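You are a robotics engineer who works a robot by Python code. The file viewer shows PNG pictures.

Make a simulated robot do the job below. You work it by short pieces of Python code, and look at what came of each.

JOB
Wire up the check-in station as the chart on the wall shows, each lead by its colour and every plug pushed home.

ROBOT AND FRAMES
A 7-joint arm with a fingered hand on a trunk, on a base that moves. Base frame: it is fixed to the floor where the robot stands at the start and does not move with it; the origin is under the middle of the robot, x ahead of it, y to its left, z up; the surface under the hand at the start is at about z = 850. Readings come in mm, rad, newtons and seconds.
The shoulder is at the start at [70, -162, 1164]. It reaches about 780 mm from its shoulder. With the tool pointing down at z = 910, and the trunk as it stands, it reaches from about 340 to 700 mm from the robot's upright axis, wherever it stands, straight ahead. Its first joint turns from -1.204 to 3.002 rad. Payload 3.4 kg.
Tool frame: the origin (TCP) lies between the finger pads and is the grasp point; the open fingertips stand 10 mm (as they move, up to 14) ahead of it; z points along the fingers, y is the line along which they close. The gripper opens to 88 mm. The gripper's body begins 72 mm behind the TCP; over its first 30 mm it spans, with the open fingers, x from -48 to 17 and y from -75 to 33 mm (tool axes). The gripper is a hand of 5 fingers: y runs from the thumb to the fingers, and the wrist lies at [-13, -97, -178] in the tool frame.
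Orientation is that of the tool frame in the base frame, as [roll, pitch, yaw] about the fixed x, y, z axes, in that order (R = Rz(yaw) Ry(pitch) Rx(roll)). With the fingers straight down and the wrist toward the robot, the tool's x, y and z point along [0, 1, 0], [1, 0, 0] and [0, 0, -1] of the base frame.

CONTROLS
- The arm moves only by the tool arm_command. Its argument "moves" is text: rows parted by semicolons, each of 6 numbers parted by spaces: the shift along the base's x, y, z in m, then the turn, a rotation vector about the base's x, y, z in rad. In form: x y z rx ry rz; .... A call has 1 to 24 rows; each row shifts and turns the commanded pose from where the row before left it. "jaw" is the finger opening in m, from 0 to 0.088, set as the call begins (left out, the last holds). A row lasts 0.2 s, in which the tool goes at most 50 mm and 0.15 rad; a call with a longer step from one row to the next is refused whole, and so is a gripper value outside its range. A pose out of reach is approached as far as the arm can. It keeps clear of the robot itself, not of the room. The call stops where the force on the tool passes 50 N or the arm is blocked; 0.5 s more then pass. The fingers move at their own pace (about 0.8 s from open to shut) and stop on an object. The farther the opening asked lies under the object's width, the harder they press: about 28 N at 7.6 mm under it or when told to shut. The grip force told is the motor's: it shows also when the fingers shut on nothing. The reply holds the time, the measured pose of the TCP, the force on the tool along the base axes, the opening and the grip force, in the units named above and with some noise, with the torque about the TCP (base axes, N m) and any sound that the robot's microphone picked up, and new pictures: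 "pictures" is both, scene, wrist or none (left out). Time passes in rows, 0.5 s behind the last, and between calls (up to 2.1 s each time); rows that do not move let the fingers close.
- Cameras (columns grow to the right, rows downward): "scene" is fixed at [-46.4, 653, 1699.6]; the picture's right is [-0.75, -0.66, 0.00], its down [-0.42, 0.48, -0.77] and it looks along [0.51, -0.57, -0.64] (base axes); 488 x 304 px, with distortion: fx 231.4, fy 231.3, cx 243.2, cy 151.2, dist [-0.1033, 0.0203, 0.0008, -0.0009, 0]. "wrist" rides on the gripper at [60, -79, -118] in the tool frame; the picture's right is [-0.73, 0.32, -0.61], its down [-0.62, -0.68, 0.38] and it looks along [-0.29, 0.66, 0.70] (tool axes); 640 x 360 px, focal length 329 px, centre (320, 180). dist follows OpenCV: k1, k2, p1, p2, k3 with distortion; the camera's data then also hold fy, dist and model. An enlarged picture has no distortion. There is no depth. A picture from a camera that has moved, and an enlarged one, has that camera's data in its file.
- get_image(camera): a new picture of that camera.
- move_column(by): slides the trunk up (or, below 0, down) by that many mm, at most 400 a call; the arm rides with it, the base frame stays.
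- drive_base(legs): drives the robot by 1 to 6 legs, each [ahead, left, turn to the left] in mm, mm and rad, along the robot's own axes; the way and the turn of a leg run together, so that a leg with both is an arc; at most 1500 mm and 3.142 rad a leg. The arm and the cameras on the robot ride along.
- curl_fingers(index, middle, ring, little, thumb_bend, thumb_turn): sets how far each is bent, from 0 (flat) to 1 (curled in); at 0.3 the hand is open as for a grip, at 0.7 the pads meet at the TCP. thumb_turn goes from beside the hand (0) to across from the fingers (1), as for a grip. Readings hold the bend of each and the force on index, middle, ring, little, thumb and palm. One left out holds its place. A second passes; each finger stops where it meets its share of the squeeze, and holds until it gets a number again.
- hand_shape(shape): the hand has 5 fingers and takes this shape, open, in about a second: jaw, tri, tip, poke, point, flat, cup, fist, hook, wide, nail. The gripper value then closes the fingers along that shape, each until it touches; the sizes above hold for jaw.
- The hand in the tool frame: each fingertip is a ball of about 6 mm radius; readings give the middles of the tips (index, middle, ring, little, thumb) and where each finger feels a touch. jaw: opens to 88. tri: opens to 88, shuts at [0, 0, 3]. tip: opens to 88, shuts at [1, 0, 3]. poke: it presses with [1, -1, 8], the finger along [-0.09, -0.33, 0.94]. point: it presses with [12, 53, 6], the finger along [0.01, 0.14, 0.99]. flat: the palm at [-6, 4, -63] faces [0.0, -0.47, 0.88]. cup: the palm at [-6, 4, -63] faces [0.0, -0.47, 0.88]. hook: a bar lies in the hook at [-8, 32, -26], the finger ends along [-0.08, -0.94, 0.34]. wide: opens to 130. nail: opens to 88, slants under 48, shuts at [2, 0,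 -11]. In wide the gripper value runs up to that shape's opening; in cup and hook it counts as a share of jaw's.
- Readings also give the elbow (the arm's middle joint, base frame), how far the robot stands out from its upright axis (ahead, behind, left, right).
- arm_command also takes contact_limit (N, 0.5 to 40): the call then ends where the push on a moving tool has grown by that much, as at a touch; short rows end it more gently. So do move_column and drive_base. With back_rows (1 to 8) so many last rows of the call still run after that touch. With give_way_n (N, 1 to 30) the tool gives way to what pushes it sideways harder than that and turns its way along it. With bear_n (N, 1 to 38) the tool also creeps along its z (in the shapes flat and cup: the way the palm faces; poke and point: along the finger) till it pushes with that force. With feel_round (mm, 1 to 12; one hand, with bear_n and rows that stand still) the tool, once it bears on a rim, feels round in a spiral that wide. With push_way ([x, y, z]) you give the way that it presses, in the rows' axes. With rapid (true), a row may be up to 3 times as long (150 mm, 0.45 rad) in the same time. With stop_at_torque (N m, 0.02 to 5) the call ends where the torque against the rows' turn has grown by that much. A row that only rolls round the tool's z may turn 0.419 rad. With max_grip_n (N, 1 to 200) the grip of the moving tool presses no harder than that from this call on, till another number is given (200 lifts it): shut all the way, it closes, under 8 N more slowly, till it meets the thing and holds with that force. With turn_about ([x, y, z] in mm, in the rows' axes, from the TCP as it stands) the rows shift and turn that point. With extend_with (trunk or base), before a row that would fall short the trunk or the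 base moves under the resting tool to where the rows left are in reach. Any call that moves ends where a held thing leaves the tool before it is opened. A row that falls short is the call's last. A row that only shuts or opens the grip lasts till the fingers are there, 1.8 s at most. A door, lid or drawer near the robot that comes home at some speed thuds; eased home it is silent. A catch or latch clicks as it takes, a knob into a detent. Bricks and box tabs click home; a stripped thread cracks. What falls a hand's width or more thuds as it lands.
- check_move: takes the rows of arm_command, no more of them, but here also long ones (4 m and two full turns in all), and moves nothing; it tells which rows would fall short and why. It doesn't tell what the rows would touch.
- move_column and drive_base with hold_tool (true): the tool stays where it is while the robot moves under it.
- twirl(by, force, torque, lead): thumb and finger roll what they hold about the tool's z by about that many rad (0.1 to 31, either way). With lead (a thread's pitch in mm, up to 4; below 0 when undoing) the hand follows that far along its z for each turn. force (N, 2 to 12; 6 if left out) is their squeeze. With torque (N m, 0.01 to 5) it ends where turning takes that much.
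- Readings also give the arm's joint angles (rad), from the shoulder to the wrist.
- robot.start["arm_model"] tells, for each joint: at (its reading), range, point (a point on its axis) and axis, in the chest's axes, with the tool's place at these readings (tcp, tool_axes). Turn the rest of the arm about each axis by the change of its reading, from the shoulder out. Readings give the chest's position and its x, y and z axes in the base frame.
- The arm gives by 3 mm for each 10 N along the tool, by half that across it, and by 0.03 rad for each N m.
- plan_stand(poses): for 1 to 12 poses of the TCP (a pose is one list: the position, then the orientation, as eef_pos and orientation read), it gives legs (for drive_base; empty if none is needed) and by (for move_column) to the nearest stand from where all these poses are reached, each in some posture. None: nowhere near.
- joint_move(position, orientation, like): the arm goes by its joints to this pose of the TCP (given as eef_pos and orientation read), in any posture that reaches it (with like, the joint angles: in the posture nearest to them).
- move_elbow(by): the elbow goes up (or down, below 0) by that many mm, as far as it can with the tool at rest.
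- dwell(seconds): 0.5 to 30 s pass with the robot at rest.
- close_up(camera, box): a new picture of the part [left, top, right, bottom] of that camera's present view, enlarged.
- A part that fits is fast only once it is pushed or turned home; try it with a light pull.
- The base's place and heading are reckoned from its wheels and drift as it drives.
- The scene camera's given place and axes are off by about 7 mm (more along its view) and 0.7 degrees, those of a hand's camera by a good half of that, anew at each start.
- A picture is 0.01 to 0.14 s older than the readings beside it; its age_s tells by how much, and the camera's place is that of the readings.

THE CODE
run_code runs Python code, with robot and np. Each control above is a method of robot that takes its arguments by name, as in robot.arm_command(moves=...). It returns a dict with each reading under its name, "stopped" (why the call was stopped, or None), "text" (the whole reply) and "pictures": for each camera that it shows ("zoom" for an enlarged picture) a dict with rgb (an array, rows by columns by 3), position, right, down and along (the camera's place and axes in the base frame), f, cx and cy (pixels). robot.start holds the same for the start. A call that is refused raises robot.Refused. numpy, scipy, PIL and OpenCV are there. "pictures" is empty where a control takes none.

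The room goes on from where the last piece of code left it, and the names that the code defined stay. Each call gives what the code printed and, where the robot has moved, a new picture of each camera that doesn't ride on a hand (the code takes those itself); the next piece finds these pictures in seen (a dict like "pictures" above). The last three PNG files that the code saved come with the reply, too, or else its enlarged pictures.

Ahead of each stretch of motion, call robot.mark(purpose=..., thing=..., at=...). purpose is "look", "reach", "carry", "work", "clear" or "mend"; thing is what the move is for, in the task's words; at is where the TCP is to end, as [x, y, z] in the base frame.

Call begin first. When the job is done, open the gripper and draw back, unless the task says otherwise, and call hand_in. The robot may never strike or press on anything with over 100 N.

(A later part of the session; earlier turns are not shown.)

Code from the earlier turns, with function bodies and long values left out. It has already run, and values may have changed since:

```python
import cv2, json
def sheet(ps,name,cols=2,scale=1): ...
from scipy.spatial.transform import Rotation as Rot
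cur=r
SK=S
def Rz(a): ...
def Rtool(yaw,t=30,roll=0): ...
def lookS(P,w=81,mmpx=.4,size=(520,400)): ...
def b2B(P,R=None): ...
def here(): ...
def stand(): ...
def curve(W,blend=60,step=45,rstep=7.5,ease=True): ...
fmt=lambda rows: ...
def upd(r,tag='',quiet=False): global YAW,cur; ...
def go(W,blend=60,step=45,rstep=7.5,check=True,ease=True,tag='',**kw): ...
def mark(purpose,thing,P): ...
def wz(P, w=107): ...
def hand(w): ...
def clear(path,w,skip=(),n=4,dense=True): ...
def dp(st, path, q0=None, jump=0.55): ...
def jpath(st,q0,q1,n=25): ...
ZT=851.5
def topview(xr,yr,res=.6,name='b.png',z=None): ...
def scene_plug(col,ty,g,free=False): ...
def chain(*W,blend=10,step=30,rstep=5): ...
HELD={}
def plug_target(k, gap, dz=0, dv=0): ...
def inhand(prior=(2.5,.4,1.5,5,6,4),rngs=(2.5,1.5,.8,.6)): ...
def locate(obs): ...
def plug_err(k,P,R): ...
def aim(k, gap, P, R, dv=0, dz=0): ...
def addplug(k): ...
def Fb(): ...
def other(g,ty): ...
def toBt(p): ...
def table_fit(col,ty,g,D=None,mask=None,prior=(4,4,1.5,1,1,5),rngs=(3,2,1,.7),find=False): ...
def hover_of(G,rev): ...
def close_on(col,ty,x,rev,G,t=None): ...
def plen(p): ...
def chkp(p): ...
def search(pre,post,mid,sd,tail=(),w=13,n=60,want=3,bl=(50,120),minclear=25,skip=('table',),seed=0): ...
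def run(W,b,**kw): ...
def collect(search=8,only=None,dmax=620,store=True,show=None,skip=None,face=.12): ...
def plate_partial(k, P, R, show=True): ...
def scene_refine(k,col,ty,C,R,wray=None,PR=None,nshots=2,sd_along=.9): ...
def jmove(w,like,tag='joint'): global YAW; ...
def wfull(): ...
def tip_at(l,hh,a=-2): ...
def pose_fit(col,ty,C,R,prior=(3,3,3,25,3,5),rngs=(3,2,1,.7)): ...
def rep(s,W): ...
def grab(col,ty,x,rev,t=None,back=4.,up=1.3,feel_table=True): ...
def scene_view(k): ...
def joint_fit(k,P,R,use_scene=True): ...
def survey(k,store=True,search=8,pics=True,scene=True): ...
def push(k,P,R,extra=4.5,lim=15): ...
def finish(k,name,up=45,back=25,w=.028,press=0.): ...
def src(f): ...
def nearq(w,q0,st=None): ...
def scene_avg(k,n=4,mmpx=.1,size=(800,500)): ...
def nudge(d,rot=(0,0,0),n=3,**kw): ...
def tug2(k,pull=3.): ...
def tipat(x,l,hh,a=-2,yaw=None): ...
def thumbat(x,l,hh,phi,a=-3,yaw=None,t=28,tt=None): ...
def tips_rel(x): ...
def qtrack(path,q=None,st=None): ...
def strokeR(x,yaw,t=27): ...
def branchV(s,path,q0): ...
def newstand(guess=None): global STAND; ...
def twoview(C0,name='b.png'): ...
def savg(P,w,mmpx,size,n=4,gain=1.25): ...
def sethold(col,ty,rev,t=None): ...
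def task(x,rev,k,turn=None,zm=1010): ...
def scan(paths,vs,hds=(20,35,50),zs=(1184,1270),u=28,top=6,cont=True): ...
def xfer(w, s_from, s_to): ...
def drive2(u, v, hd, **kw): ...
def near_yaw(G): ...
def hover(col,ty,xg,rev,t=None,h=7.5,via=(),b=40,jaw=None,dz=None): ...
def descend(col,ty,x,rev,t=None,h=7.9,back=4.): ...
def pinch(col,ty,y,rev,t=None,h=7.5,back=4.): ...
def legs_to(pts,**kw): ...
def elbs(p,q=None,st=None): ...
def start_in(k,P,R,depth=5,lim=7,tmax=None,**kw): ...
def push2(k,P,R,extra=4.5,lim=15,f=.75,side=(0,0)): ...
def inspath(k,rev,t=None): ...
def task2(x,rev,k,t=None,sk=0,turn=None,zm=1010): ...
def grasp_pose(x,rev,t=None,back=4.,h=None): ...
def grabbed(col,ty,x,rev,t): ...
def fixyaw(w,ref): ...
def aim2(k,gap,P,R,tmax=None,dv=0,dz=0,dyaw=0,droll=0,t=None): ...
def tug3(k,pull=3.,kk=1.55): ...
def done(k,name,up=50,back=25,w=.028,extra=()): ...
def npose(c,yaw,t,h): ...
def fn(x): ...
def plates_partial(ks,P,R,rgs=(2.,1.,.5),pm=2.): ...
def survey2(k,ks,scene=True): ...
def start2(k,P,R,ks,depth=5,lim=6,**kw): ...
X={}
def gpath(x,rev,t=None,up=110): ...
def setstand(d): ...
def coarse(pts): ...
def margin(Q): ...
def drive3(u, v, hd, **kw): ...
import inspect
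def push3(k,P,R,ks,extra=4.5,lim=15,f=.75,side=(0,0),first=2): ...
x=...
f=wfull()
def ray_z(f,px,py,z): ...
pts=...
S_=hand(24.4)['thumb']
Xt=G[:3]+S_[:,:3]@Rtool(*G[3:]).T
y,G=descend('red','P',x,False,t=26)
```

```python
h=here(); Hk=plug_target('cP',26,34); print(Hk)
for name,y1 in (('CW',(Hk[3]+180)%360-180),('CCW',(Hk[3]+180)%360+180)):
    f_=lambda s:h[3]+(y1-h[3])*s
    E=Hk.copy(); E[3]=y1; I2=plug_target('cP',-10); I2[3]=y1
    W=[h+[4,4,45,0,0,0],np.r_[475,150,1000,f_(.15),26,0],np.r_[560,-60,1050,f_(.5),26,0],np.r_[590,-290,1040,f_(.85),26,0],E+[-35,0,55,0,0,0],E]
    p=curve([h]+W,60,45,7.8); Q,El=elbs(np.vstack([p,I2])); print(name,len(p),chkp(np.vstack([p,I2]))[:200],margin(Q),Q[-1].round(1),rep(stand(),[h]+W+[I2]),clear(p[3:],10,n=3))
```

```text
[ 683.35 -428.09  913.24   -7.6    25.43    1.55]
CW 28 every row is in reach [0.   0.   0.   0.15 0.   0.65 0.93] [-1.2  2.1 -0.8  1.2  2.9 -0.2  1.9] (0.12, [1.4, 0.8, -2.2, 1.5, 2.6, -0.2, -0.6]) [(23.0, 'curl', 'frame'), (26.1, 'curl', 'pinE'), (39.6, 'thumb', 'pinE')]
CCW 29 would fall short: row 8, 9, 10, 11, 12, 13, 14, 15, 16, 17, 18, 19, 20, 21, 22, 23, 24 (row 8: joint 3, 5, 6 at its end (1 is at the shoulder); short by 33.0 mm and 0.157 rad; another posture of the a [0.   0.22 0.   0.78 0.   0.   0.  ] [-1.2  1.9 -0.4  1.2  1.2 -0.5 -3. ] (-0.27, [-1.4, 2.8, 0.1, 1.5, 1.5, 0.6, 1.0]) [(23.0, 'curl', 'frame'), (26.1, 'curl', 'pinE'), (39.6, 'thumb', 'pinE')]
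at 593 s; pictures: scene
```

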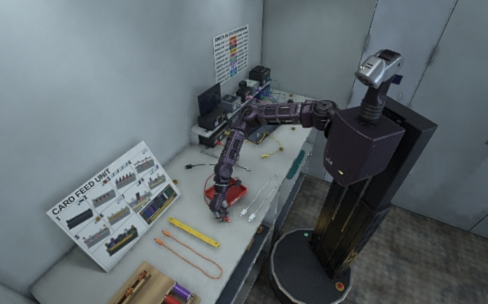

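```python
y1=(Hk[3]+180)%360-180; f_=lambda s:h[3]+(y1-h[3])*s; E=Hk.copy(); E[3]=y1
W=[h+[4,4,45,0,0,0],np.r_[480,150,1010,f_(.15),26,0],np.r_[570,-60,1060,f_(.5),26,0],np.r_[595,-290,1045,f_(.85),26,0],E+[-35,0,55,0,0,0],E]
mark('carry','red plug to the computer power socket',plug_target('cP',-9.5))
r=run(W,60,tag='carry')
im=inhand(); sheet([im,wfull()],'a.png',2); topview((290,800),(-620,260),res=.8,name='b.png')
```

```text
carry t=600 [ 681.7 -426.   912.9   -8.    25.3    1.6] F [ 0.2 -0.  -0.4] w 6.3 gf 18.2 q [ 0.92  1.69 -1.75  1.34  1.   -1.02  2.84]  touch: [[0.9, 4.7, 3.2], -, -, -, [2.1, -6.9, 2.6]]
in hand: ball [-3.95 -0.66  0.08] rpy [ 1.14 -1.13 -4.3 ] scale -0.4 sd [0.12 0.35 0.61 2.32 0.76 0.49] err 0.017 n 123
at 600 s; pictures: scene, a.png, b.png
```

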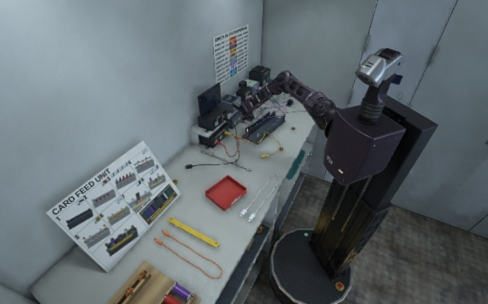

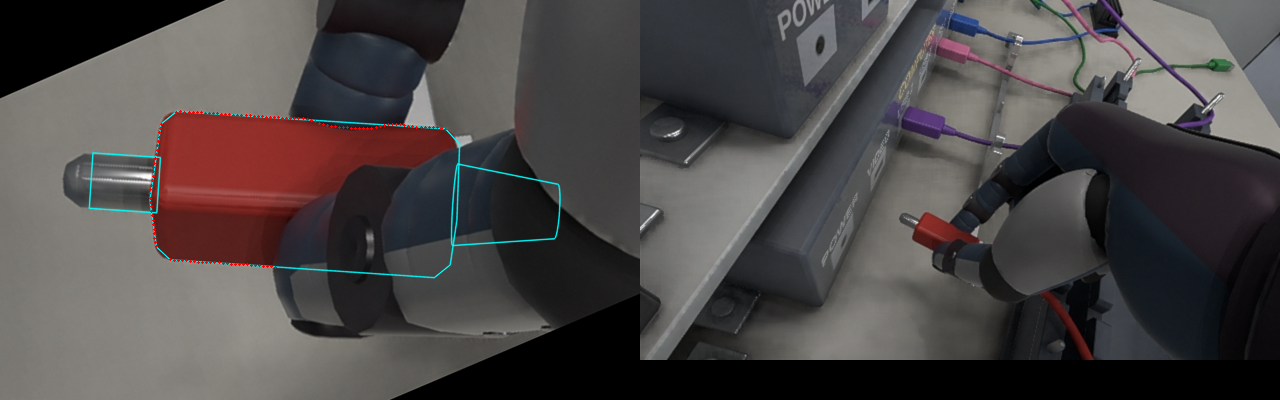

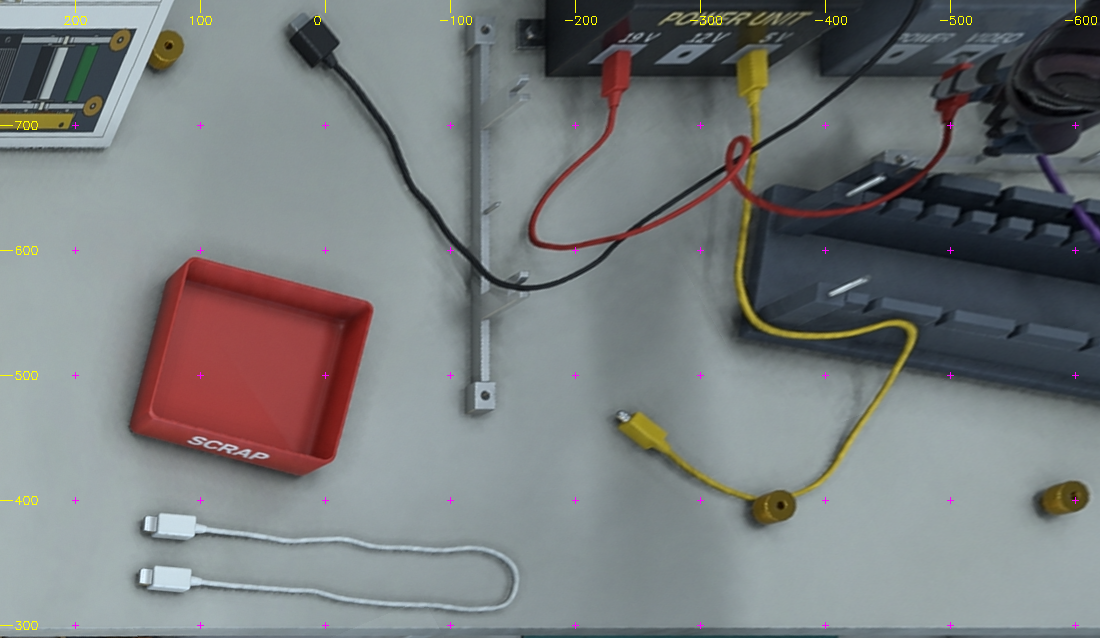

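```python
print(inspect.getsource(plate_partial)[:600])
P,R=survey('cP')
A=aim('cP',4.5,P,R); print(A,clear([A,aim('cP',-9.5,P,R)],7,n=4),chkp(np.array([here(),A,aim('cP',-14,P,R)])))
```

```text
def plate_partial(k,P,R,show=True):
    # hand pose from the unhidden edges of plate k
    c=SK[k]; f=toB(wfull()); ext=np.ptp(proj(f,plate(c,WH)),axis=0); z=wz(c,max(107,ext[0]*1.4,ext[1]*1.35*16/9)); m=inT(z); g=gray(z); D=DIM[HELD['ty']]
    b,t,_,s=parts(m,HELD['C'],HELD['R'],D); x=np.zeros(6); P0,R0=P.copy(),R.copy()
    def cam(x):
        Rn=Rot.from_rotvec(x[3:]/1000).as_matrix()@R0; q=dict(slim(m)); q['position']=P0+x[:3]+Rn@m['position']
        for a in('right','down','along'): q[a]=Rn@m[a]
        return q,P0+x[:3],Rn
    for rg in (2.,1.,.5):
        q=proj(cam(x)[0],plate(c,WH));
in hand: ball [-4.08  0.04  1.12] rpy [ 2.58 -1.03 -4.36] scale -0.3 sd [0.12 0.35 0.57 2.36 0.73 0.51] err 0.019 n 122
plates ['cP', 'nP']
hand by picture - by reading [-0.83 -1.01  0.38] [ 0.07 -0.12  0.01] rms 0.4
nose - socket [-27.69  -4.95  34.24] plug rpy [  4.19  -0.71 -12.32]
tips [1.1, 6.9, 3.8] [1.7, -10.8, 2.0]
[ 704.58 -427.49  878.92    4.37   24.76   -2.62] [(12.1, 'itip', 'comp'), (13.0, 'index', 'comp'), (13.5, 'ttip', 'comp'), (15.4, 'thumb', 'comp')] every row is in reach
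at 600 s; pictures: scene, b.png
```

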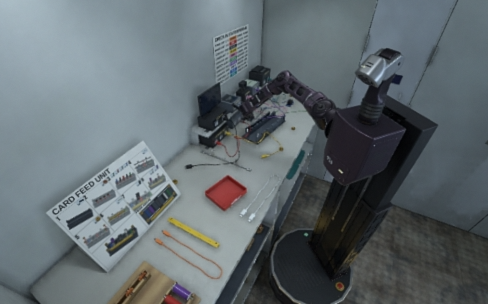

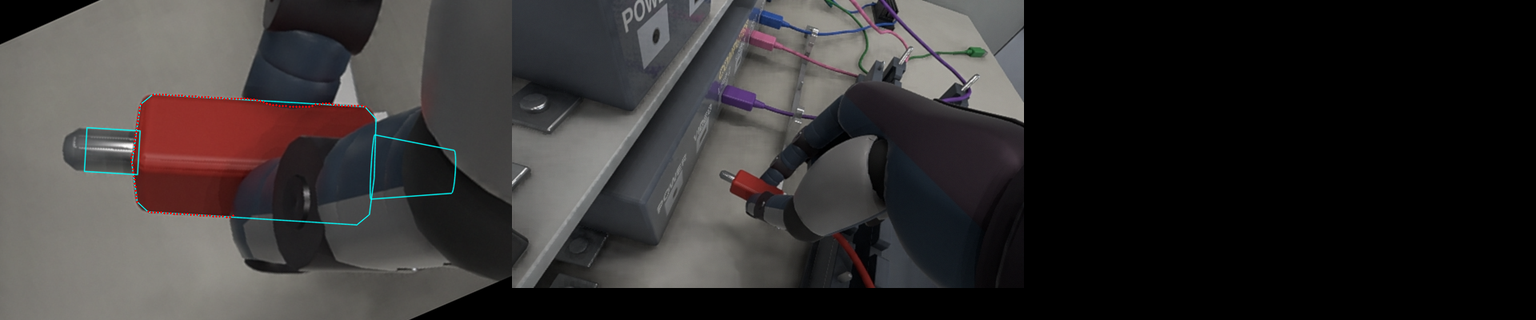

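```python
A=aim2('cP',4.5,P,R,droll=2.0); go([A+[-5,0,6,0,0,0],A],blend=8,step=14,tag='line up'); P,R=survey('cP',search=5)
```

```text
line up t=601 [ 705.5 -429.3  878.1    4.5   24.6   -0.6] F [-0.1 -0.1 -0.4] w 6.3 gf 17.8 q [ 0.84  1.58 -1.83  1.17  0.93 -0.78  2.77]  touch: [[1.0, 5.6, 3.3], -, -, -, [0.9, -6.9, 2.1]]
in hand: ball [-4.15  0.04  2.3 ] rpy [ 3.67  3.27 -2.9 ] scale 0.3 sd [0.1  0.35 0.54 1.93 0.7  0.52] err 0.011 n 121
plates ['cP', 'cV']
hand by picture - by reading [-0.59 -0.92 -0.8 ] [-0.08  0.1   0.27] rms 0.5
nose - socket [-3.84 -1.21 -5.1 ] plug rpy [2.76 4.84 1.77]
joint: change [-1.83  0.08 -1.46 -1.56  6.33  4.33] scale -0.4 grow 0.00 dP [-0.04 -0.03  0.01] n 52 43
nose - socket [-6.33  0.77 -8.96] plug rpy [ 1.29 11.03  6.32]
tips [0.9, 8.0, 2.8] [1.7, -10.8, 2.0]
at 602 s; pictures: scene, b.png
```

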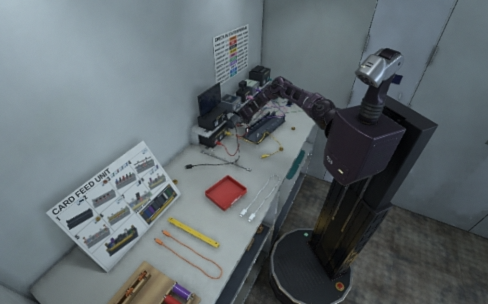

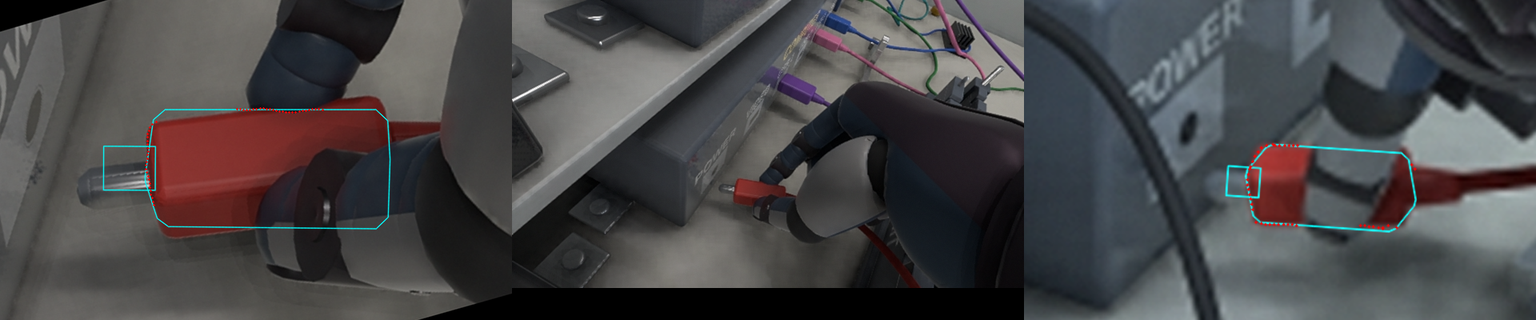

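```python
HELD['R']=HELD['R']@Rot.from_euler('y',8,degrees=True).as_matrix()
im=inhand(prior=(2.5,.4,1.5,5,12,6),rngs=(4,2.5,1.5,.8,.6)); im=inhand()
obs=collect(search=5,store=False); P,R=locate(obs); plug_err('cP',P,R)
P,R,im2,im3=joint_fit('cP',P,R); plug_err('cP',P,R)
sheet([im2,im3,lookS(np.r_[660,-400,890],70,.25,(640,400))],'b.png',3,.8)
```

```text
in hand: ball [-2.95  0.35  3.17] rpy [ 1.29  6.42 10.18] scale 0.2 sd [0.17 0.35 0.52 1.4  0.76 0.49] err 0.016 n 115
in hand: ball [-2.94 -0.01  2.62] rpy [ 1.04  6.24 10.32] scale -0.2 sd [0.06 0.35 0.56 1.36 0.73 0.5 ] err 0.017 n 116
plates ['cP', 'cV']
hand by picture - by reading [-0.53 -1.03 -0.88] [-0.08  0.09  0.26] rms 0.5
nose - socket [-6.21  4.68 -6.75] plug rpy [ 0.17  7.79 14.99]
joint: change [-0.01 -0.11 -0.18 -0.24  0.14 -0.08] scale 0.0 grow 0.00 dP [-0.05 -0.03  0.  ] n 114 43
nose - socket [-6.27  4.5  -6.99] plug rpy [-0.08  7.89 14.93]
at 603 s; pictures: b.png
```

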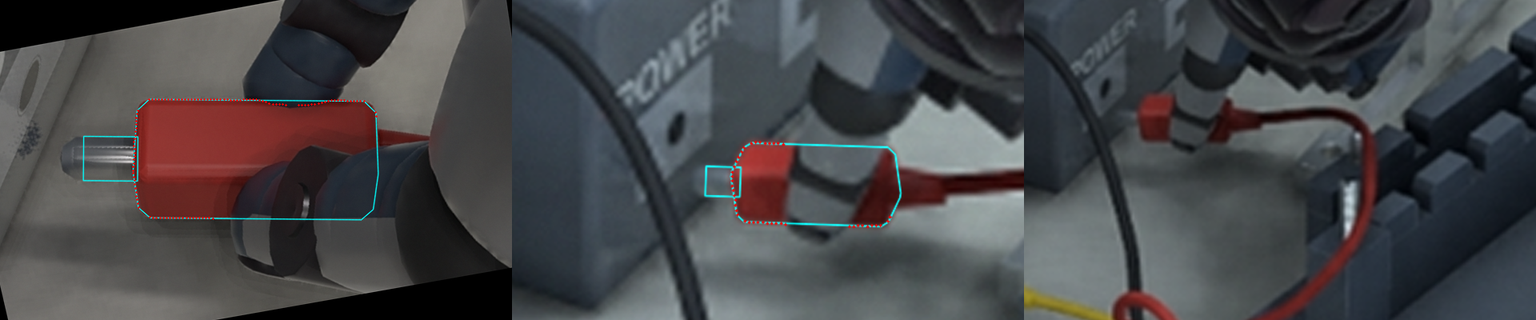

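```python
def refit(k,wide=True):
    if wide: inhand(prior=(2.5,.4,1.5,5,12,12),rngs=(4,2.5,1.5,.8,.6))
    return survey(k,search=5,store=False)
A=aim2('cP',3.0,P,R,t=31,dyaw=3); print(A,clear([A,aim2('cP',-9.5,P,R,t=31,dyaw=3)],7,n=4),chkp(np.array([here(),A,aim2('cP',-14,P,R,t=31,dyaw=3)])))
go([A],blend=8,step=6,rstep=4,tag='line up'); P,R=refit('cP')
```

```text
[ 707.01 -427.86  881.84   -7.52   31.     -0.1 ] [(8.1, 'curl', 'frame'), (10.4, 'ttip', 'comp'), (12.3, 'thumb', 'comp'), (12.8, 'itip', 'comp')] every row is in reach
line up t=604 [ 707.5 -427.8  883.5   -7.4   31.3   -0.2] F [-1.3 -0.3 -0.5] w 6.1 gf 17.4 q [ 0.84  1.54 -1.8   1.16  0.92 -0.91  2.99]  touch: [[1.2, 5.4, 2.5], -, -, -, [1.9, -6.8, 2.0]]
in hand: ball [-4.37 -0.8   0.87] rpy [ 4.75  5.58 -4.57] scale -0.6 sd [0.08 0.35 0.56 1.69 0.77 0.54] err 0.015 n 119
in hand: ball [-4.6   0.02  1.96] rpy [ 5.65  5.64 -4.6 ] scale -0.1 sd [0.12 0.36 0.5  1.7  0.72 0.56] err 0.016 n 118
plates ['cP', 'cV']
hand by picture - by reading [-0.38 -1.93 -0.2 ] [-0.06  0.04  0.06] rms 0.5
nose - socket [-1.11 -7.83  3.62] plug rpy [  5.63  -0.03 -11.66]
joint: change [ 0.02 -0.02 -0.04  0.19 -0.04  0.03] scale -0.1 grow -0.03 dP [-0.02 -0.01 -0.01] n 119 31
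nose - socket [-1.11 -7.84  3.59] plug rpy [  5.81  -0.09 -11.63]
tips [0.9, 8.0, 2.8] [1.7, -10.8, 2.0]
at 604 s; pictures: scene, b.png
```

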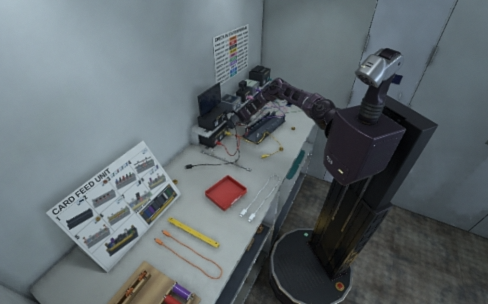

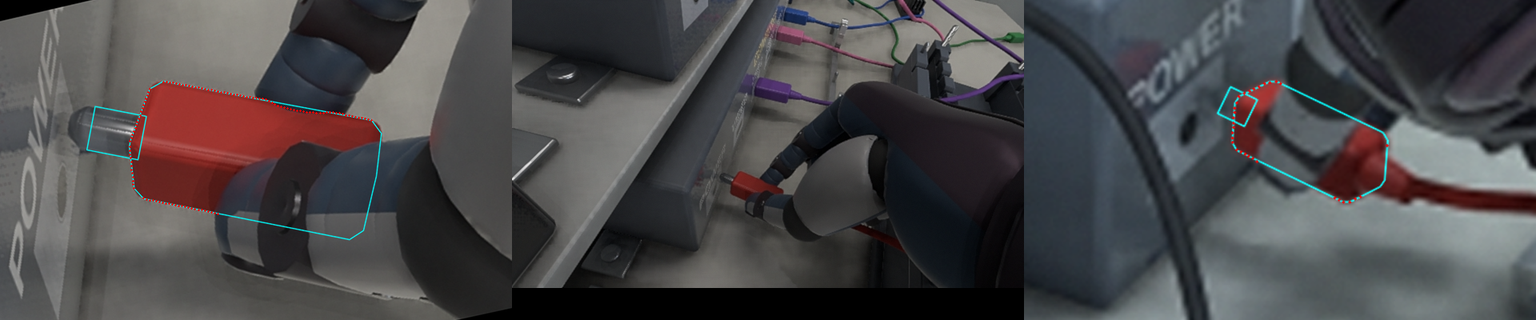

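```python
print(cur['finger forces'])
A=aim2('cP',2.2,P,R,t=30.5,dyaw=-7,droll=5); print(A,chkp(np.array([here(),A,aim2('cP',-14,P,R,t=30.5,dyaw=-7,droll=5)])))
go([(here()+A)/2+[-1,0,0,0,0,0],A],blend=3,step=4,rstep=2.5,tag='line up'); P,R=refit('cP')
```

```text
[16.4, 0.0, 0.1, 0.0, 16.5, 0.0]
[ 706.15 -422.42  880.35   -2.75   30.5    -0.98] every row is in reach
line up t=606 [ 706.1 -423.1  880.3   -2.9   30.4   -1.1] F [ 0.1 -0.4 -0.3] w 6.1 gf 17.8 q [ 0.83  1.56 -1.81  1.2   0.87 -0.88  2.98]  touch: [[0.6, 5.8, 2.6], -, -, -, [0.5, -6.9, 1.6]]
in hand: ball [-4.55  0.26  2.59] rpy [4.43 6.75 0.92] scale 0.3 sd [0.13 0.36 0.49 1.93 0.72 0.56] err 0.015 n 119
in hand: ball [-4.47 -0.06  2.18] rpy [3.79 6.87 1.06] scale 0.2 sd [0.11 0.36 0.5  1.87 0.69 0.53] err 0.015 n 121
plates ['cP', 'cV']
hand by picture - by reading [ 0.73 -0.9   0.24] [0.06 0.18 0.06] rms 0.7
nose - socket [-2.02  2.73 -0.8 ] plug rpy [ 2.79  2.62 -1.63]
joint: change [-0.    0.01  0.    0.07  0.03 -0.05] scale 0.1 grow -0.02 dP [-0.02 -0.02  0.02] n 119 37
nose - socket [-2.04  2.69 -0.8 ] plug rpy [ 2.86  2.65 -1.68]
tips [0.9, 8.0, 2.8] [-0.1, -10.0, 1.7]
at 606 s; pictures: scene, b.png
```

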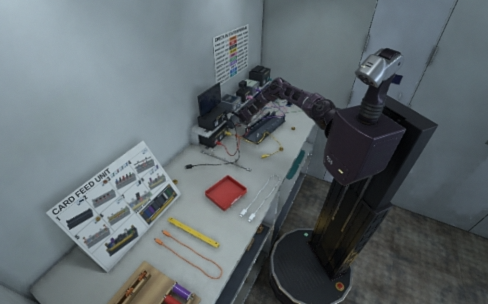

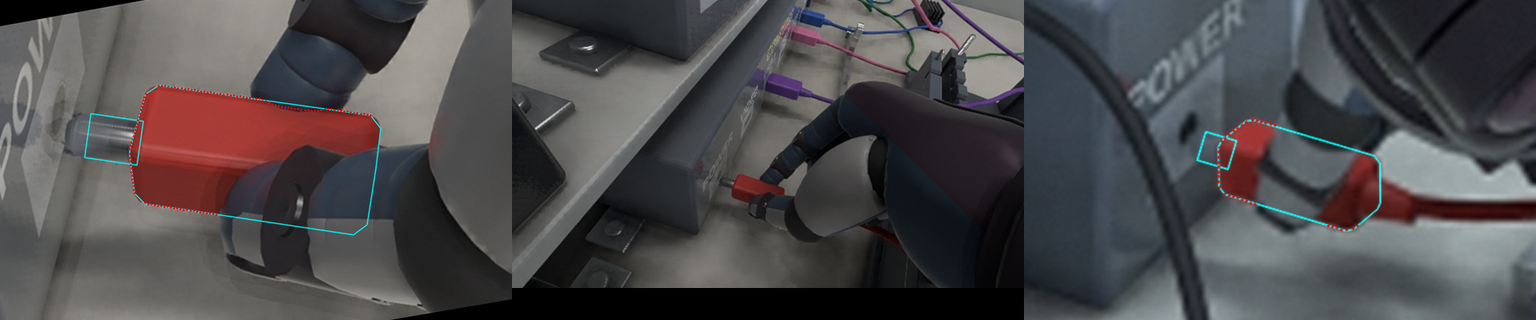

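```python
mark('work','red plug into the computer power socket',plug_target('cP',-9.5))
rows=nudge([1.2,-1.8,0.9],n=2)+nudge([5.5,0,0],n=4)
upd(robot.arm_command(moves=fmt(rows),contact_limit=5),'start'); P,R=refit('cP')
```

```text
start t=607 [ 711.7 -424.3  881.8   -3.    30.1   -1.1] F [-2.6 -0.8  0.6] w 5.8 gf 18.3 q [ 0.84  1.54 -1.8   1.16  0.89 -0.87  2.95]  touch: [[1.1, 5.1, 2.7], -, -, -, [0.0, -7.1, 2.2]]
in hand: ball [-3.84 -0.11  1.55] rpy [ 3.46  6.34 -0.35] scale 0.3 sd [0.12 0.36 0.51 1.85 0.71 0.53] err 0.014 n 119
in hand: ball [-3.86 -0.05  1.64] rpy [ 3.52  6.33 -0.32] scale 0.3 sd [0.12 0.36 0.52 1.85 0.7  0.52] err 0.012 n 119
plates ['cP', 'cV']
hand by picture - by reading [-1.1  -1.2  -0.38] [ 0.04 -0.1   0.05] rms 0.5
nose - socket [1.38 0.26 0.22] plug rpy [ 2.56  2.02 -3.14]
joint: change [-0.   -0.   -0.    0.07  0.12 -0.1 ] scale 0.3 grow -0.03 dP [-0.02 -0.02  0.01] n 119 36
nose - socket [1.36 0.2  0.17] plug rpy [ 2.63  2.14 -3.23]
tips [0.6, 8.4, 4.3] [-0.1, -10.0, 1.7]
at 607 s; pictures: scene, b.png
```

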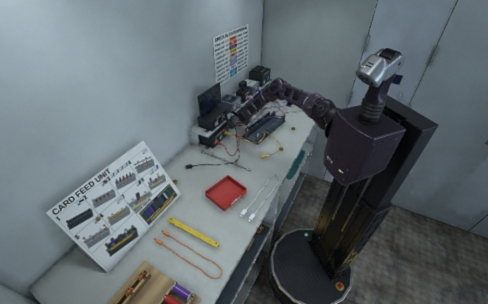

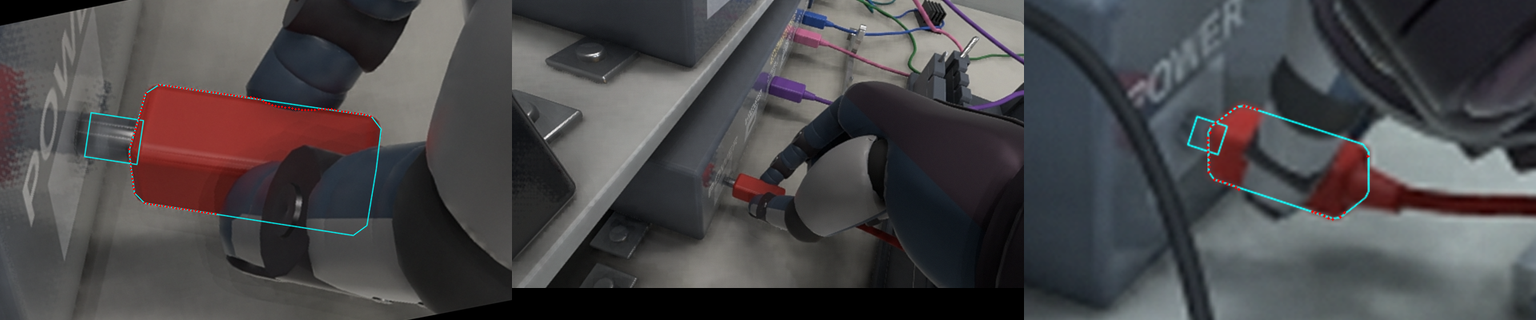

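```python
rows=nudge([2,-0.3,-.8],n=2)+nudge([5,0.9,-.3],n=4)+nudge([5,.3,0],n=4)
upd(robot.arm_command(moves=fmt(rows),contact_limit=9),'push'); P,R=refit('cP')
```

```text
push t=610 [ 718.9 -425.8  881.3   -3.2   30.3   -1.1] F [-7.9 -2.2 -0.6] w 5.8 gf 17.7 q [ 0.83  1.51 -1.8   1.1   0.92 -0.86  2.9 ] stopped in row 10: the force on the tool changed by as much as was asked; the commanded pose now lies on the row's line, as far along as the tool got touch: [[0.8, 4.7, 3.2], -, -, -, [0.3, -5.8, 1.8]] | heard: snap | stopped in row 10: the force on the tool changed by as much as was asked; the commanded pose now lies on the row's line, as far along as the tool got
in hand: ball [-3.45  0.11  1.97] rpy [3.8  4.92 2.32] scale 0.3 sd [0.13 0.36 0.52 2.29 0.71 0.52] err 0.019 n 117
in hand: ball [-3.4  -0.08  1.74] rpy [2.93 4.62 2.5 ] scale 0.4 sd [0.12 0.36 0.52 2.32 0.71 0.52] err 0.021 n 117
plates []
hand by picture - by reading [ 0.04  0.01 -1.03] [0.06 0.12 0.16] rms 0.0
partial plate [18, 24, 3, 18] [-0.84  2.93 -3.17  0.14 -0.68  0.25] sd [0.21 0.76 1.17]
nose - socket [ 8.07  3.82 -3.78] plug rpy [ 1.79  0.42 -0.41]
joint: change [-0.01 -0.01  0.   -0.14  0.05 -0.  ] scale 0.4 grow -0.14 dP [-0.01 -0.01  0.01] n 117 11
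nose - socket [ 8.05  3.8  -3.8 ] plug rpy [ 1.65  0.48 -0.41]
tips [0.6, 8.4, 4.3] [-1.3, -9.2, 1.9]
at 610 s; pictures: scene, b.png
```

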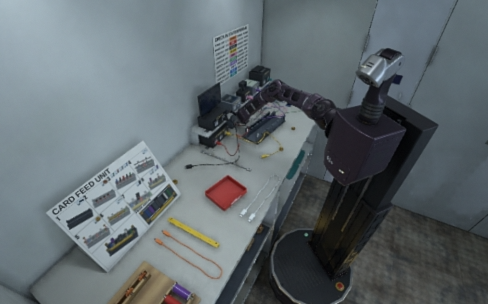

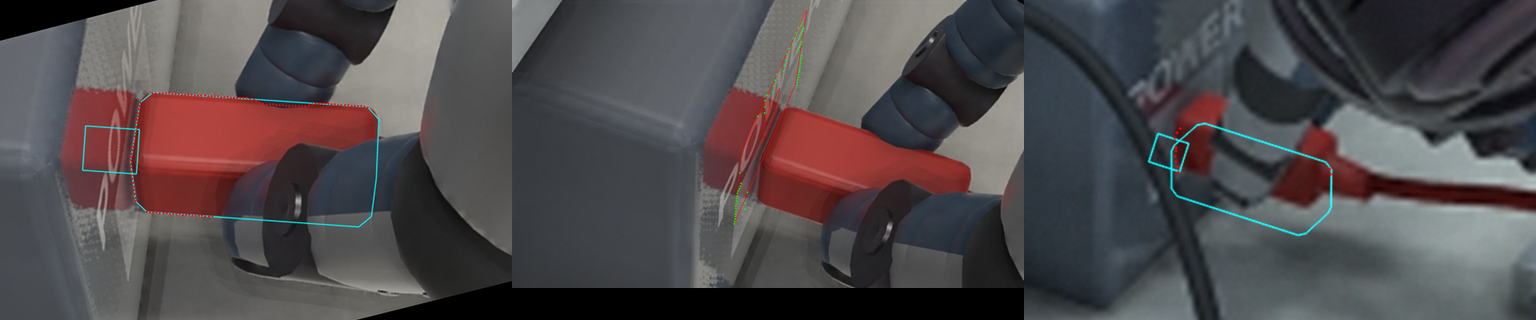

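```python
a=wz(SK['cP']-[6,0,0],107)
upd(robot.arm_command(moves=fmt(nudge([2.6,0,0],n=2)),contact_limit=7),'press'); b=wz(SK['cP']-[6,0,0],107); sheet([a,b],'b.png',2)
F=tug3('cP',3.5)
```

```text
press t=611 [ 719.2 -425.9  881.2   -3.2   30.1   -1.1] F [-9.  -2.   0.5] w 5.8 gf 18.3 q [ 0.83  1.51 -1.8   1.09  0.93 -0.86  2.9 ]  touch: [[1.8, 5.3, 2.8], -, -, -, [-0.3, -6.3, 2.1]]
pull t=612 [ 717.7 -425.2  880.    -2.9   30.4   -1. ] F [ 3.2 -2.   2. ] w 5.8 gf 17.7 q [ 0.83  1.53 -1.8   1.13  0.9  -0.86  2.93]  touch: [[1.2, 4.9, 2.6], -, -, -, [1.9, -7.1, 1.9]]
pull 3.2 N
at 612 s; pictures: scene, b.png, a.png
```

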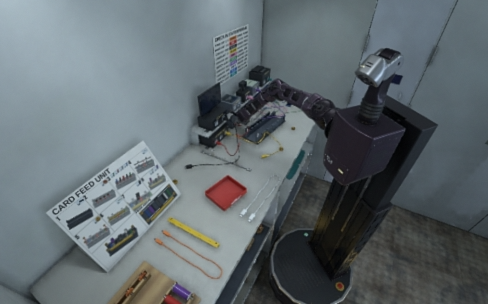

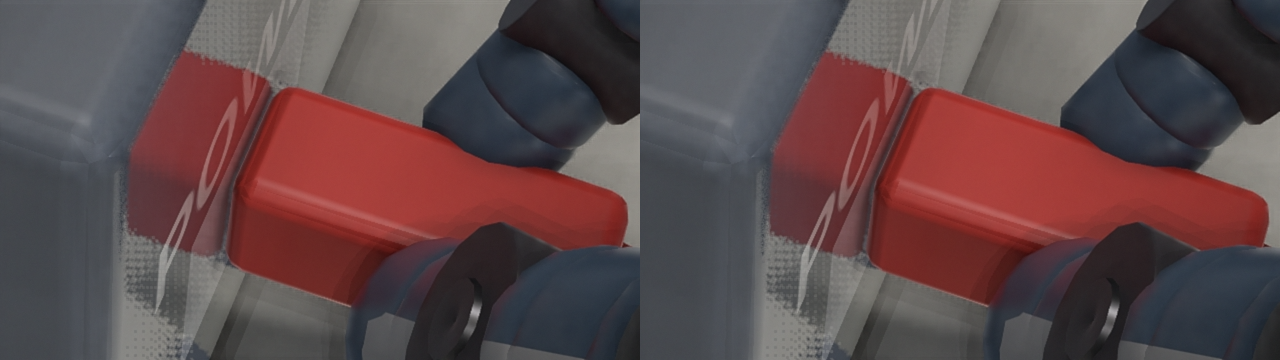

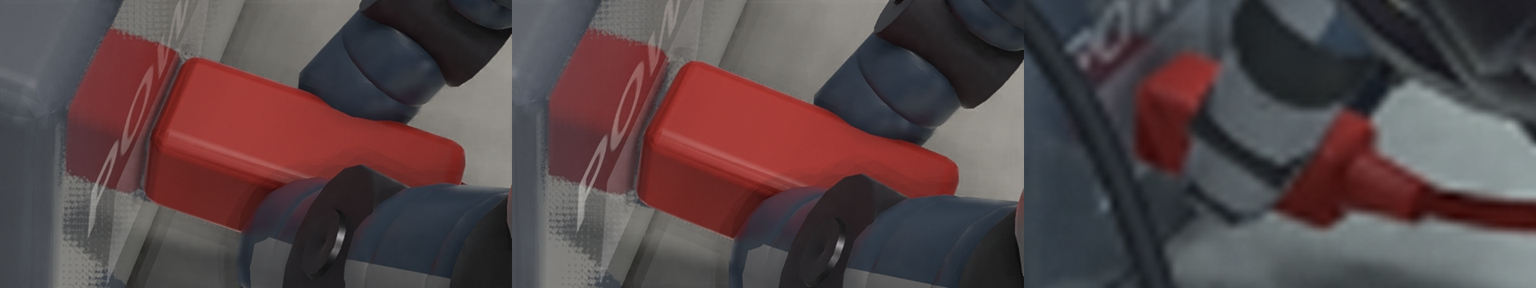

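```python
def fams(s,W,d=.9,n=6,mn=.05):
    c=chain(*W); a=dp(s,c)
    if a is None: print('   none'); return []
    q,V=a; out=[]
    for i in np.argsort(-V):
        if V[i]<mn or len(out)>=n: break
        if all(np.abs(q[i]-o).max()>d for o in out):
            out.append(q[i]); e=jpath(s,q[i],q[i])[0,6:9]; print('   ',q[i].round(1),'m %.2f'%V[i],'elb',e.round())
    return out
x,ims2,e,n=scene_plug('black','V',X['k2']); print(x); X['k2']=np.array(x[:3])
addplug('cP')
Tk=task2(X['k2'],False,'cV',t=30,sk=-9,zm=1040); Tk[3,0]=640; print(Tk.round())
for s in [stand(),(18,-160,45,1248)]:
    print(np.round(s)); print(' grasp'); fams(s,Tk[:3]); print(' ins'); fams(s,Tk[-4:]); print(' all'); fams(s,Tk)
```

```text
[763.92  11.9   40.16]
[[ 740.   -8.  897.   31.   30.    0.]
 [ 760.    8.  861.   31.   30.    0.]
 [ 760.    8.  971.   31.   30.    0.]
 [ 640. -236. 1040.   11.   30.    0.]
 [ 649. -481.  958.   -9.   30.    0.]
 [ 684. -481.  913.   -9.   30.   -0.]
 [ 706. -481.  879.   -9.   30.   -0.]
 [ 723. -481.  879.   -9.   30.   -0.]]
[  13. -111.   50. 1248.]
 grasp
    [ 1.4 -0.   2.2  1.2 -2.2 -0.2  1.3] m 0.39 elb [ 389.   61. 1190.]
    [ 1.4 -0.   2.2  1.2  1.   0.2 -1.8] m 0.39 elb [ 389.   61. 1190.]
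    [ 0.8 -0.   1.   1.2 -1.  -1.   1.3] m 0.38 elb [ 342.    3. 1041.]
    [ 0.8  0.   0.9  1.2  2.2  1.  -1.8] m 0.38 elb [ 343.   -4. 1036.]
    [ 1.5  0.9 -2.3  1.2 -2.3  1.1 -0.3] m 0.27 elb [ 488. -145. 1212.]
    [ 1.3  1.  -1.9  1.2  0.7 -1.2  2.8] m 0.22 elb [ 483. -167. 1183.]
 ins
    [ 1.1  0.6  1.9  1.5 -1.  -0.7  0.6] m 0.68 elb [ 465. -130. 1130.]
    [ 0.1  1.9 -1.3  1.5 -2.1  0.7 -0. ] m 0.66 elb [ 412. -353. 1319.]
    [ 0.9  0.6  1.8  1.5  2.2  0.9 -2.5] m 0.53 elb [ 450. -135. 1098.]
    [ 1.1  1.9 -1.9  1.5 -2.3  1.  -0.3] m 0.40 elb [ 368. -406. 1276.]
    [ 2.3  1.1  2.2  1.5  1.1 -0.3 -2.6] m 0.26 elb [ 468. -252. 1319.]
    [ 2.1  1.   2.2  1.5 -2.2  0.2  0.7] m 0.26 elb [ 476. -232. 1310.]
 all
    [ 0.8  0.   0.9  1.2 -1.  -1.   1.3] m 0.37 elb [ 343.   -4. 1036.]
    [ 1.4 -0.   2.2  1.2 -2.2 -0.2  1.3] m 0.37 elb [ 389.   61. 1190.]
    [ 1.  -0.1  1.3  1.2  1.9  0.7 -2. ] m 0.29 elb [ 345.   42. 1082.]
    [ 1.5  0.   2.2  1.2  0.8  0.2 -1.6] m 0.29 elb [ 394.   59. 1198.]
    [ 1.5  0.1  2.4  1.2 -0.3  0.1 -0.7] m 0.17 elb [ 409.   47. 1219.]
    [ 1.   1.  -1.4  1.2  0.5 -1.3  2.6] m 0.11 elb [ 473. -182. 1149.]
[  18 -160   45 1248]
 grasp
    [ 0.8 -0.   0.6  1.  -1.  -1.1  1.6] m 0.32 elb [ 356.  -64. 1049.]
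    [ 0.8 -0.   0.7  1.   2.1  1.  -1.5] m 0.32 elb [ 354.  -58. 1052.]
    [ 1.4 -0.1  2.2  1.   0.2  0.3 -1.1] m 0.29 elb [ 388.   -1. 1193.]
    [ 1.4  0.6 -2.1  1.  -2.2  1.1 -0.4] m 0.27 elb [ 478. -160. 1187.]
    [ 1.4  0.7 -2.   1.   0.9 -1.2  2.7] m 0.25 elb [ 477. -165. 1181.]
    [ 1.4 -0.2  2.   1.  -2.5 -0.4  1.8] m 0.24 elb [ 376.    5. 1174.]
 ins
    [ 1.2  0.3  1.8  1.6 -1.1 -0.7  0.6] m 0.72 elb [ 456. -135. 1137.]
    [ 1.   0.3  1.7  1.6  2.1  0.8 -2.4] m 0.58 elb [ 441. -140. 1102.]
    [-0.3  1.9 -0.8  1.6 -2.1  0.9  0.1] m 0.33 elb [ 425. -398. 1327.]
    [ 1.9  0.7  2.3  1.6  0.6 -0.1 -1.8] m 0.24 elb [ 486. -214. 1301.]
    [ 1.9  0.7  2.3  1.6 -2.6  0.1  1.3] m 0.24 elb [ 486. -214. 1301.]
    [ 0.8  1.8 -1.5  1.6 -2.3  1.2 -0.2] m 0.22 elb [ 383. -458. 1275.]
 all
    [ 0.7  0.1  0.4  1.  -0.8 -1.2  1.7] m 0.20 elb [ 367.  -91. 1039.]
    [ 1.  -0.2  1.3  1.  -1.6 -0.7  1.5] m 0.20 elb [ 349.  -11. 1099.]
    [ 1.4 -0.2  2.   1.  -2.5 -0.4  1.8] m 0.20 elb [ 376.    5. 1174.]
    [ 0.8 -0.   0.6  1.   2.1  1.1 -1.5] m 0.19 elb [ 356.  -64. 1049.]
    [ 1.3 -0.2  1.8  1.   1.   0.5 -1.5] m 0.19 elb [ 366.    6. 1154.]
    [ 1.5 -0.1  2.3  1.   0.   0.3 -0.9] m 0.19 elb [ 392.   -3. 1198.]
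at 612 s; pictures: 2903_zoom.png
```

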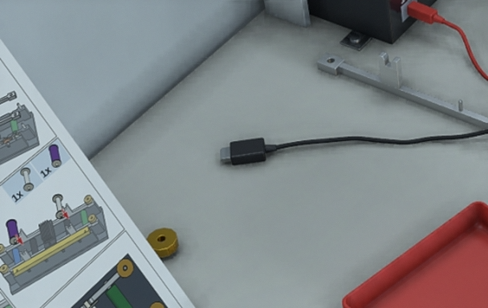

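```python
h=here(); SKEW=-9
G=near_yaw(grasp_pose(X['k2'],False,30,h=7.4)); Hv=hover_of(G,False); print(G)
Wa=[h+[-1,0,14,0,0,0],h+[-35,0,70,0,0,0],np.r_[640,-330,1050,5,30,0],np.r_[680,-120,1020,22,30,0],Hv]
pa=curve([h]+Wa,50,45,7.8); print(len(pa),clear(pa[2:],30,n=4))
Wb=[G+[-3,-3,40,0,0,0],np.r_[700,-40,1010,25,30,0],np.r_[600,-250,1060,8,30,0],Tk[-4]+[-20,10,40,0,0,0],*Tk[-3:]]
for sk in (0,-4):
    Wb2=[w.copy() for w in Wb]
    for w in Wb2[-4:]: w[3]+=sk
    full=np.vstack([h]+Wa+[G]+Wb2); print(sk,chkp(full)[:300])
Q,E=elbs(chain(*full)); print(Q[::8].round(1),Q[-1].round(2),margin(Q))
```

```text
[759.75   8.65 861.15  31.16  30.     0.  ]
17 [(38.9, 'curl', 'pinE'), (39.1, 'ttip', 'comp'), (41.1, 'itip', 'comp'), (42.4, 'thumb', 'comp')]
0 would fall short: row 5, 6, 7, 8, 9, 10 (row 5: joint 1, 7 at its end (1 is at the shoulder); short by 108.0 mm and 0.105 rad; another posture of the arm reaches the last pose; with extend_with the robot looks for a place from which the rows are in reach)
-4 would fall short: row 5, 6, 7, 8, 9, 10 (row 5: joint 1, 7 at its end (1 is at the shoulder); short by 108.0 mm and 0.105 rad; another posture of the arm reaches the last pose; with extend_with the robot looks for a place from which the rows are in reach)
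[[ 0.8  1.5 -1.8  1.1  0.9 -0.8  2.9]
 [ 0.9  1.9 -1.4  2.   0.8 -1.4  2.8]
 [-1.   2.   0.4  1.8  0.9 -1.3  3. ]
 [-1.2  2.3  0.3  1.4  1.1 -0.9  3. ]
 [-0.4  1.9 -0.1  2.   1.  -1.4  3. ]
 [ 0.8  2.  -1.4  2.   0.9 -1.3  3. ]
 [ 0.7  1.5 -1.8  1.   1.1 -0.8  2.8]] [ 0.7   1.39 -1.78  0.68  1.32 -0.76  2.65] [0.   0.19 0.76 0.35 1.54 0.   0.  ]
at 612 s; pictures: scene
```

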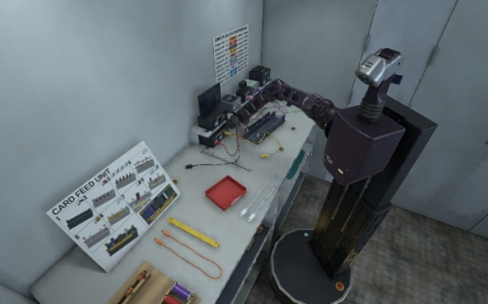

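```python
for um,zm,ya,yb in [(690,1020,25,45),(690,1020,30,55),(660,1000,30,55),(660,1000,40,65),(690,1040,40,65)]:
    Wa=[h+[-1,0,14,0,0,0],h+[-35,0,70,5,0,0],np.r_[um-20,-310,zm+15,ya,30,0],np.r_[um+10,-120,zm-10,yb,30,0],Hv]
    pa=curve([h]+Wa,50,45,7.8); Q,E=elbs(np.vstack([pa,G]))
    print(um,zm,ya,yb,len(pa),chkp(np.vstack([pa,G]))[:110],Q[-1].round(1),margin(Q[4:]),clear(pa[3:],30,n=1))
```

```text
690 1020 25 45 16 every row is in reach [ 1.   0.8 -1.3  0.9  0.5 -1.1  2.5] [1.99 0.61 0.98 0.59 2.15 0.08 0.26] [(40.6, 'ttip', 'plugsV')]
690 1020 30 55 16 every row is in reach [ 1.   0.8 -1.3  0.9  0.5 -1.2  2.5] [2.   0.59 0.96 0.6  2.17 0.09 0.27] [(41.4, 'ttip', 'plugsV')]
660 1000 30 55 16 every row is in reach [ 1.   0.8 -1.4  0.9  0.5 -1.1  2.5] [1.98 0.56 0.92 0.49 2.22 0.1  0.19] [(43.9, 'curl', 'r1f2')]
660 1000 40 65 18 every row is in reach [ 1.   0.8 -1.3  0.9  0.5 -1.2  2.5] [2.01 0.51 0.89 0.51 2.23 0.09 0.18] [(43.2, 'curl', 'r1f2')]
690 1040 40 65 18 every row is in reach [ 0.9  0.8 -1.2  0.9  0.4 -1.2  2.5] [2.01 0.5  0.93 0.6  2.13 0.07 0.27] [(43.7, 'itip', 'upper')]
at 612 s; pictures: scene
```

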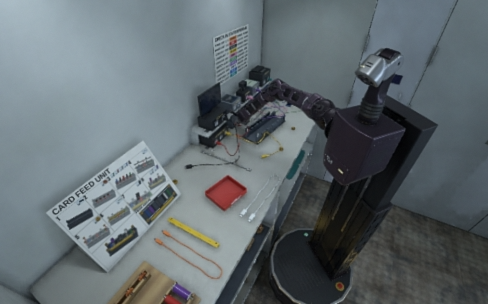

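```python
done('cP','red plug',up=70,back=35,w=.026); cv2.imwrite('a.png',cv2.imread('b.png'))
x=hover('black','V',X['k2'],False,t=30,h=7.4,via=[np.r_[670,-310,1035,25,30,0],np.r_[700,-120,1010,45,30,0]],b=50,jaw=.036)
```

```text
release t=614 [ 679.3 -425.   948.4   -2.9   30.4   -1. ] F [ 0.2 -0.  -0.7] w 27.7 gf 0.0 q [ 0.88  1.79 -1.68  1.51  0.82 -1.05  2.92]  
plates ['nP', 'nL']
hand by picture - by reading [ 1.32 -1.05  0.37] [-0.06  0.12  0.09] rms 0.6
cP body front - plate [-0.66  0.08 -0.3 ] rpy [ 5.24 -0.04 -2.89] err 0.010 n 183
every row is in reach [(41.0, 'ttip', 'plugsV'), (44.2, 'thumb', 'plugsV')] [(15.6, 'curl', 'table'), (44.0, 'palm', 'table')]
hover t=618 [737.2  -6.9 898.1  31.4  29.8   0.1] F [0.4 0.1 0.6] w 36.0 gf 0.1 q [ 0.96  0.96 -1.3   1.23  0.49 -1.35  2.58]  
plug [754.79   7.49  47.98] z -0.5 tilt [-0.09  0.01] err 0.111 n 53
moved by [-9.13 -4.41  7.82]
at 618 s; pictures: scene, a.png, b.png
```

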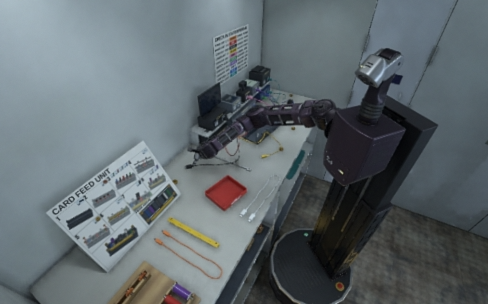

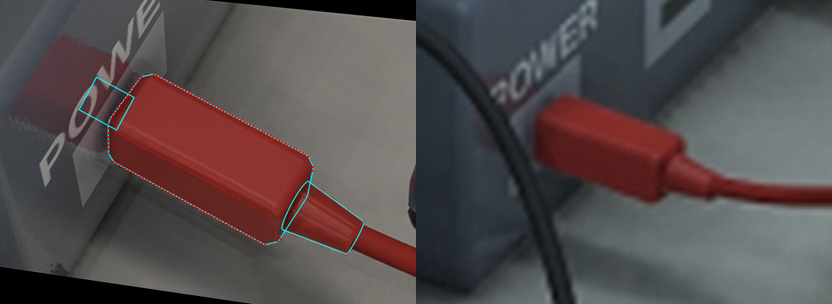

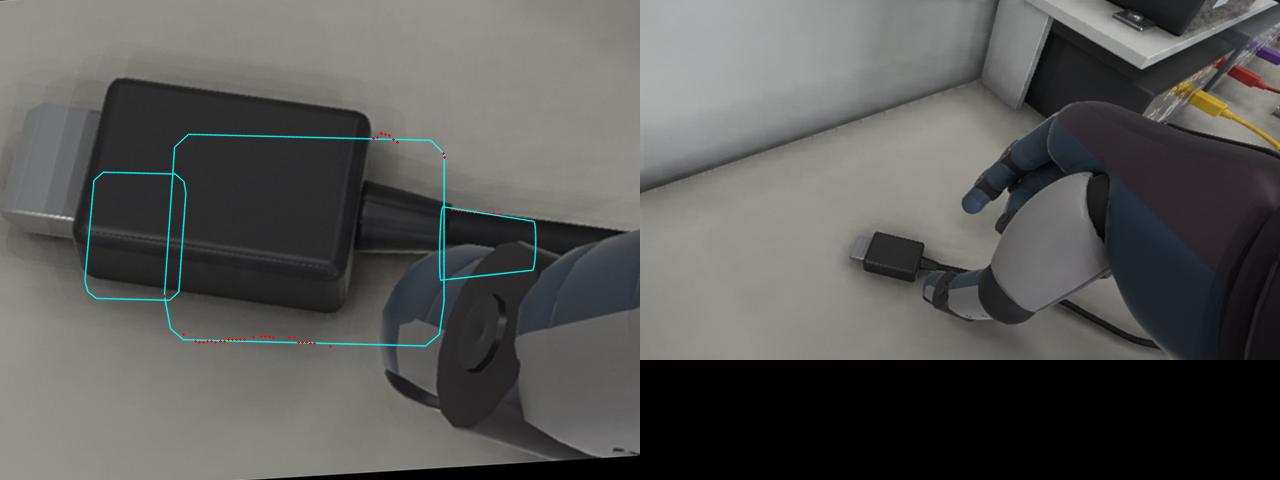

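```python
g=np.array(x); g[:2]+=(Rz(48)@[9.3,-6.0,0])[:2]; g[2]=42
x,im=table_fit('black','V',g,prior=(4,4,.5,1,1,5)); x,im=table_fit('black','V',x[:3],prior=(4,4,.5,1,1,5)); x=x[:3]; sheet([im],'b.png',1)
```

```text
plug [764.94  10.87  40.37] z -0.4 tilt [ 0.57 -0.27] err 0.037 n 232
plug [764.92  10.88  40.4 ] z -0.4 tilt [ 0.54 -0.32] err 0.038 n 231
at 618 s; pictures: b.png
```

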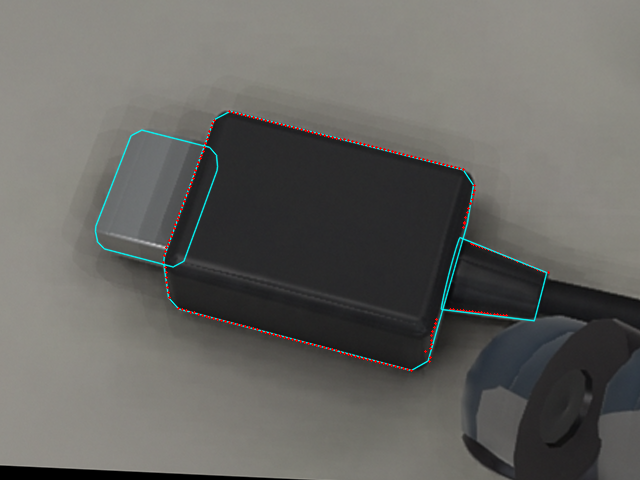

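```python
y,G=descend('black','V',x,False,t=30)
```

```text
down t=620 [761.3  12.  861.9  31.4  30.1   0.1] F [-0.4 -0.4  0.2] w 36.0 gf 0.0 q [ 0.95  0.79 -1.29  0.89  0.46 -1.18  2.52]  
plug [765.23  12.62  39.9 ] z -0.6 tilt [-0.04  0.36] err 0.019 n 154
index [ -5.6 -22.2   8.2] thumb [ 1.3 26.9  8.6]
at 620 s; pictures: scene, b.png
```

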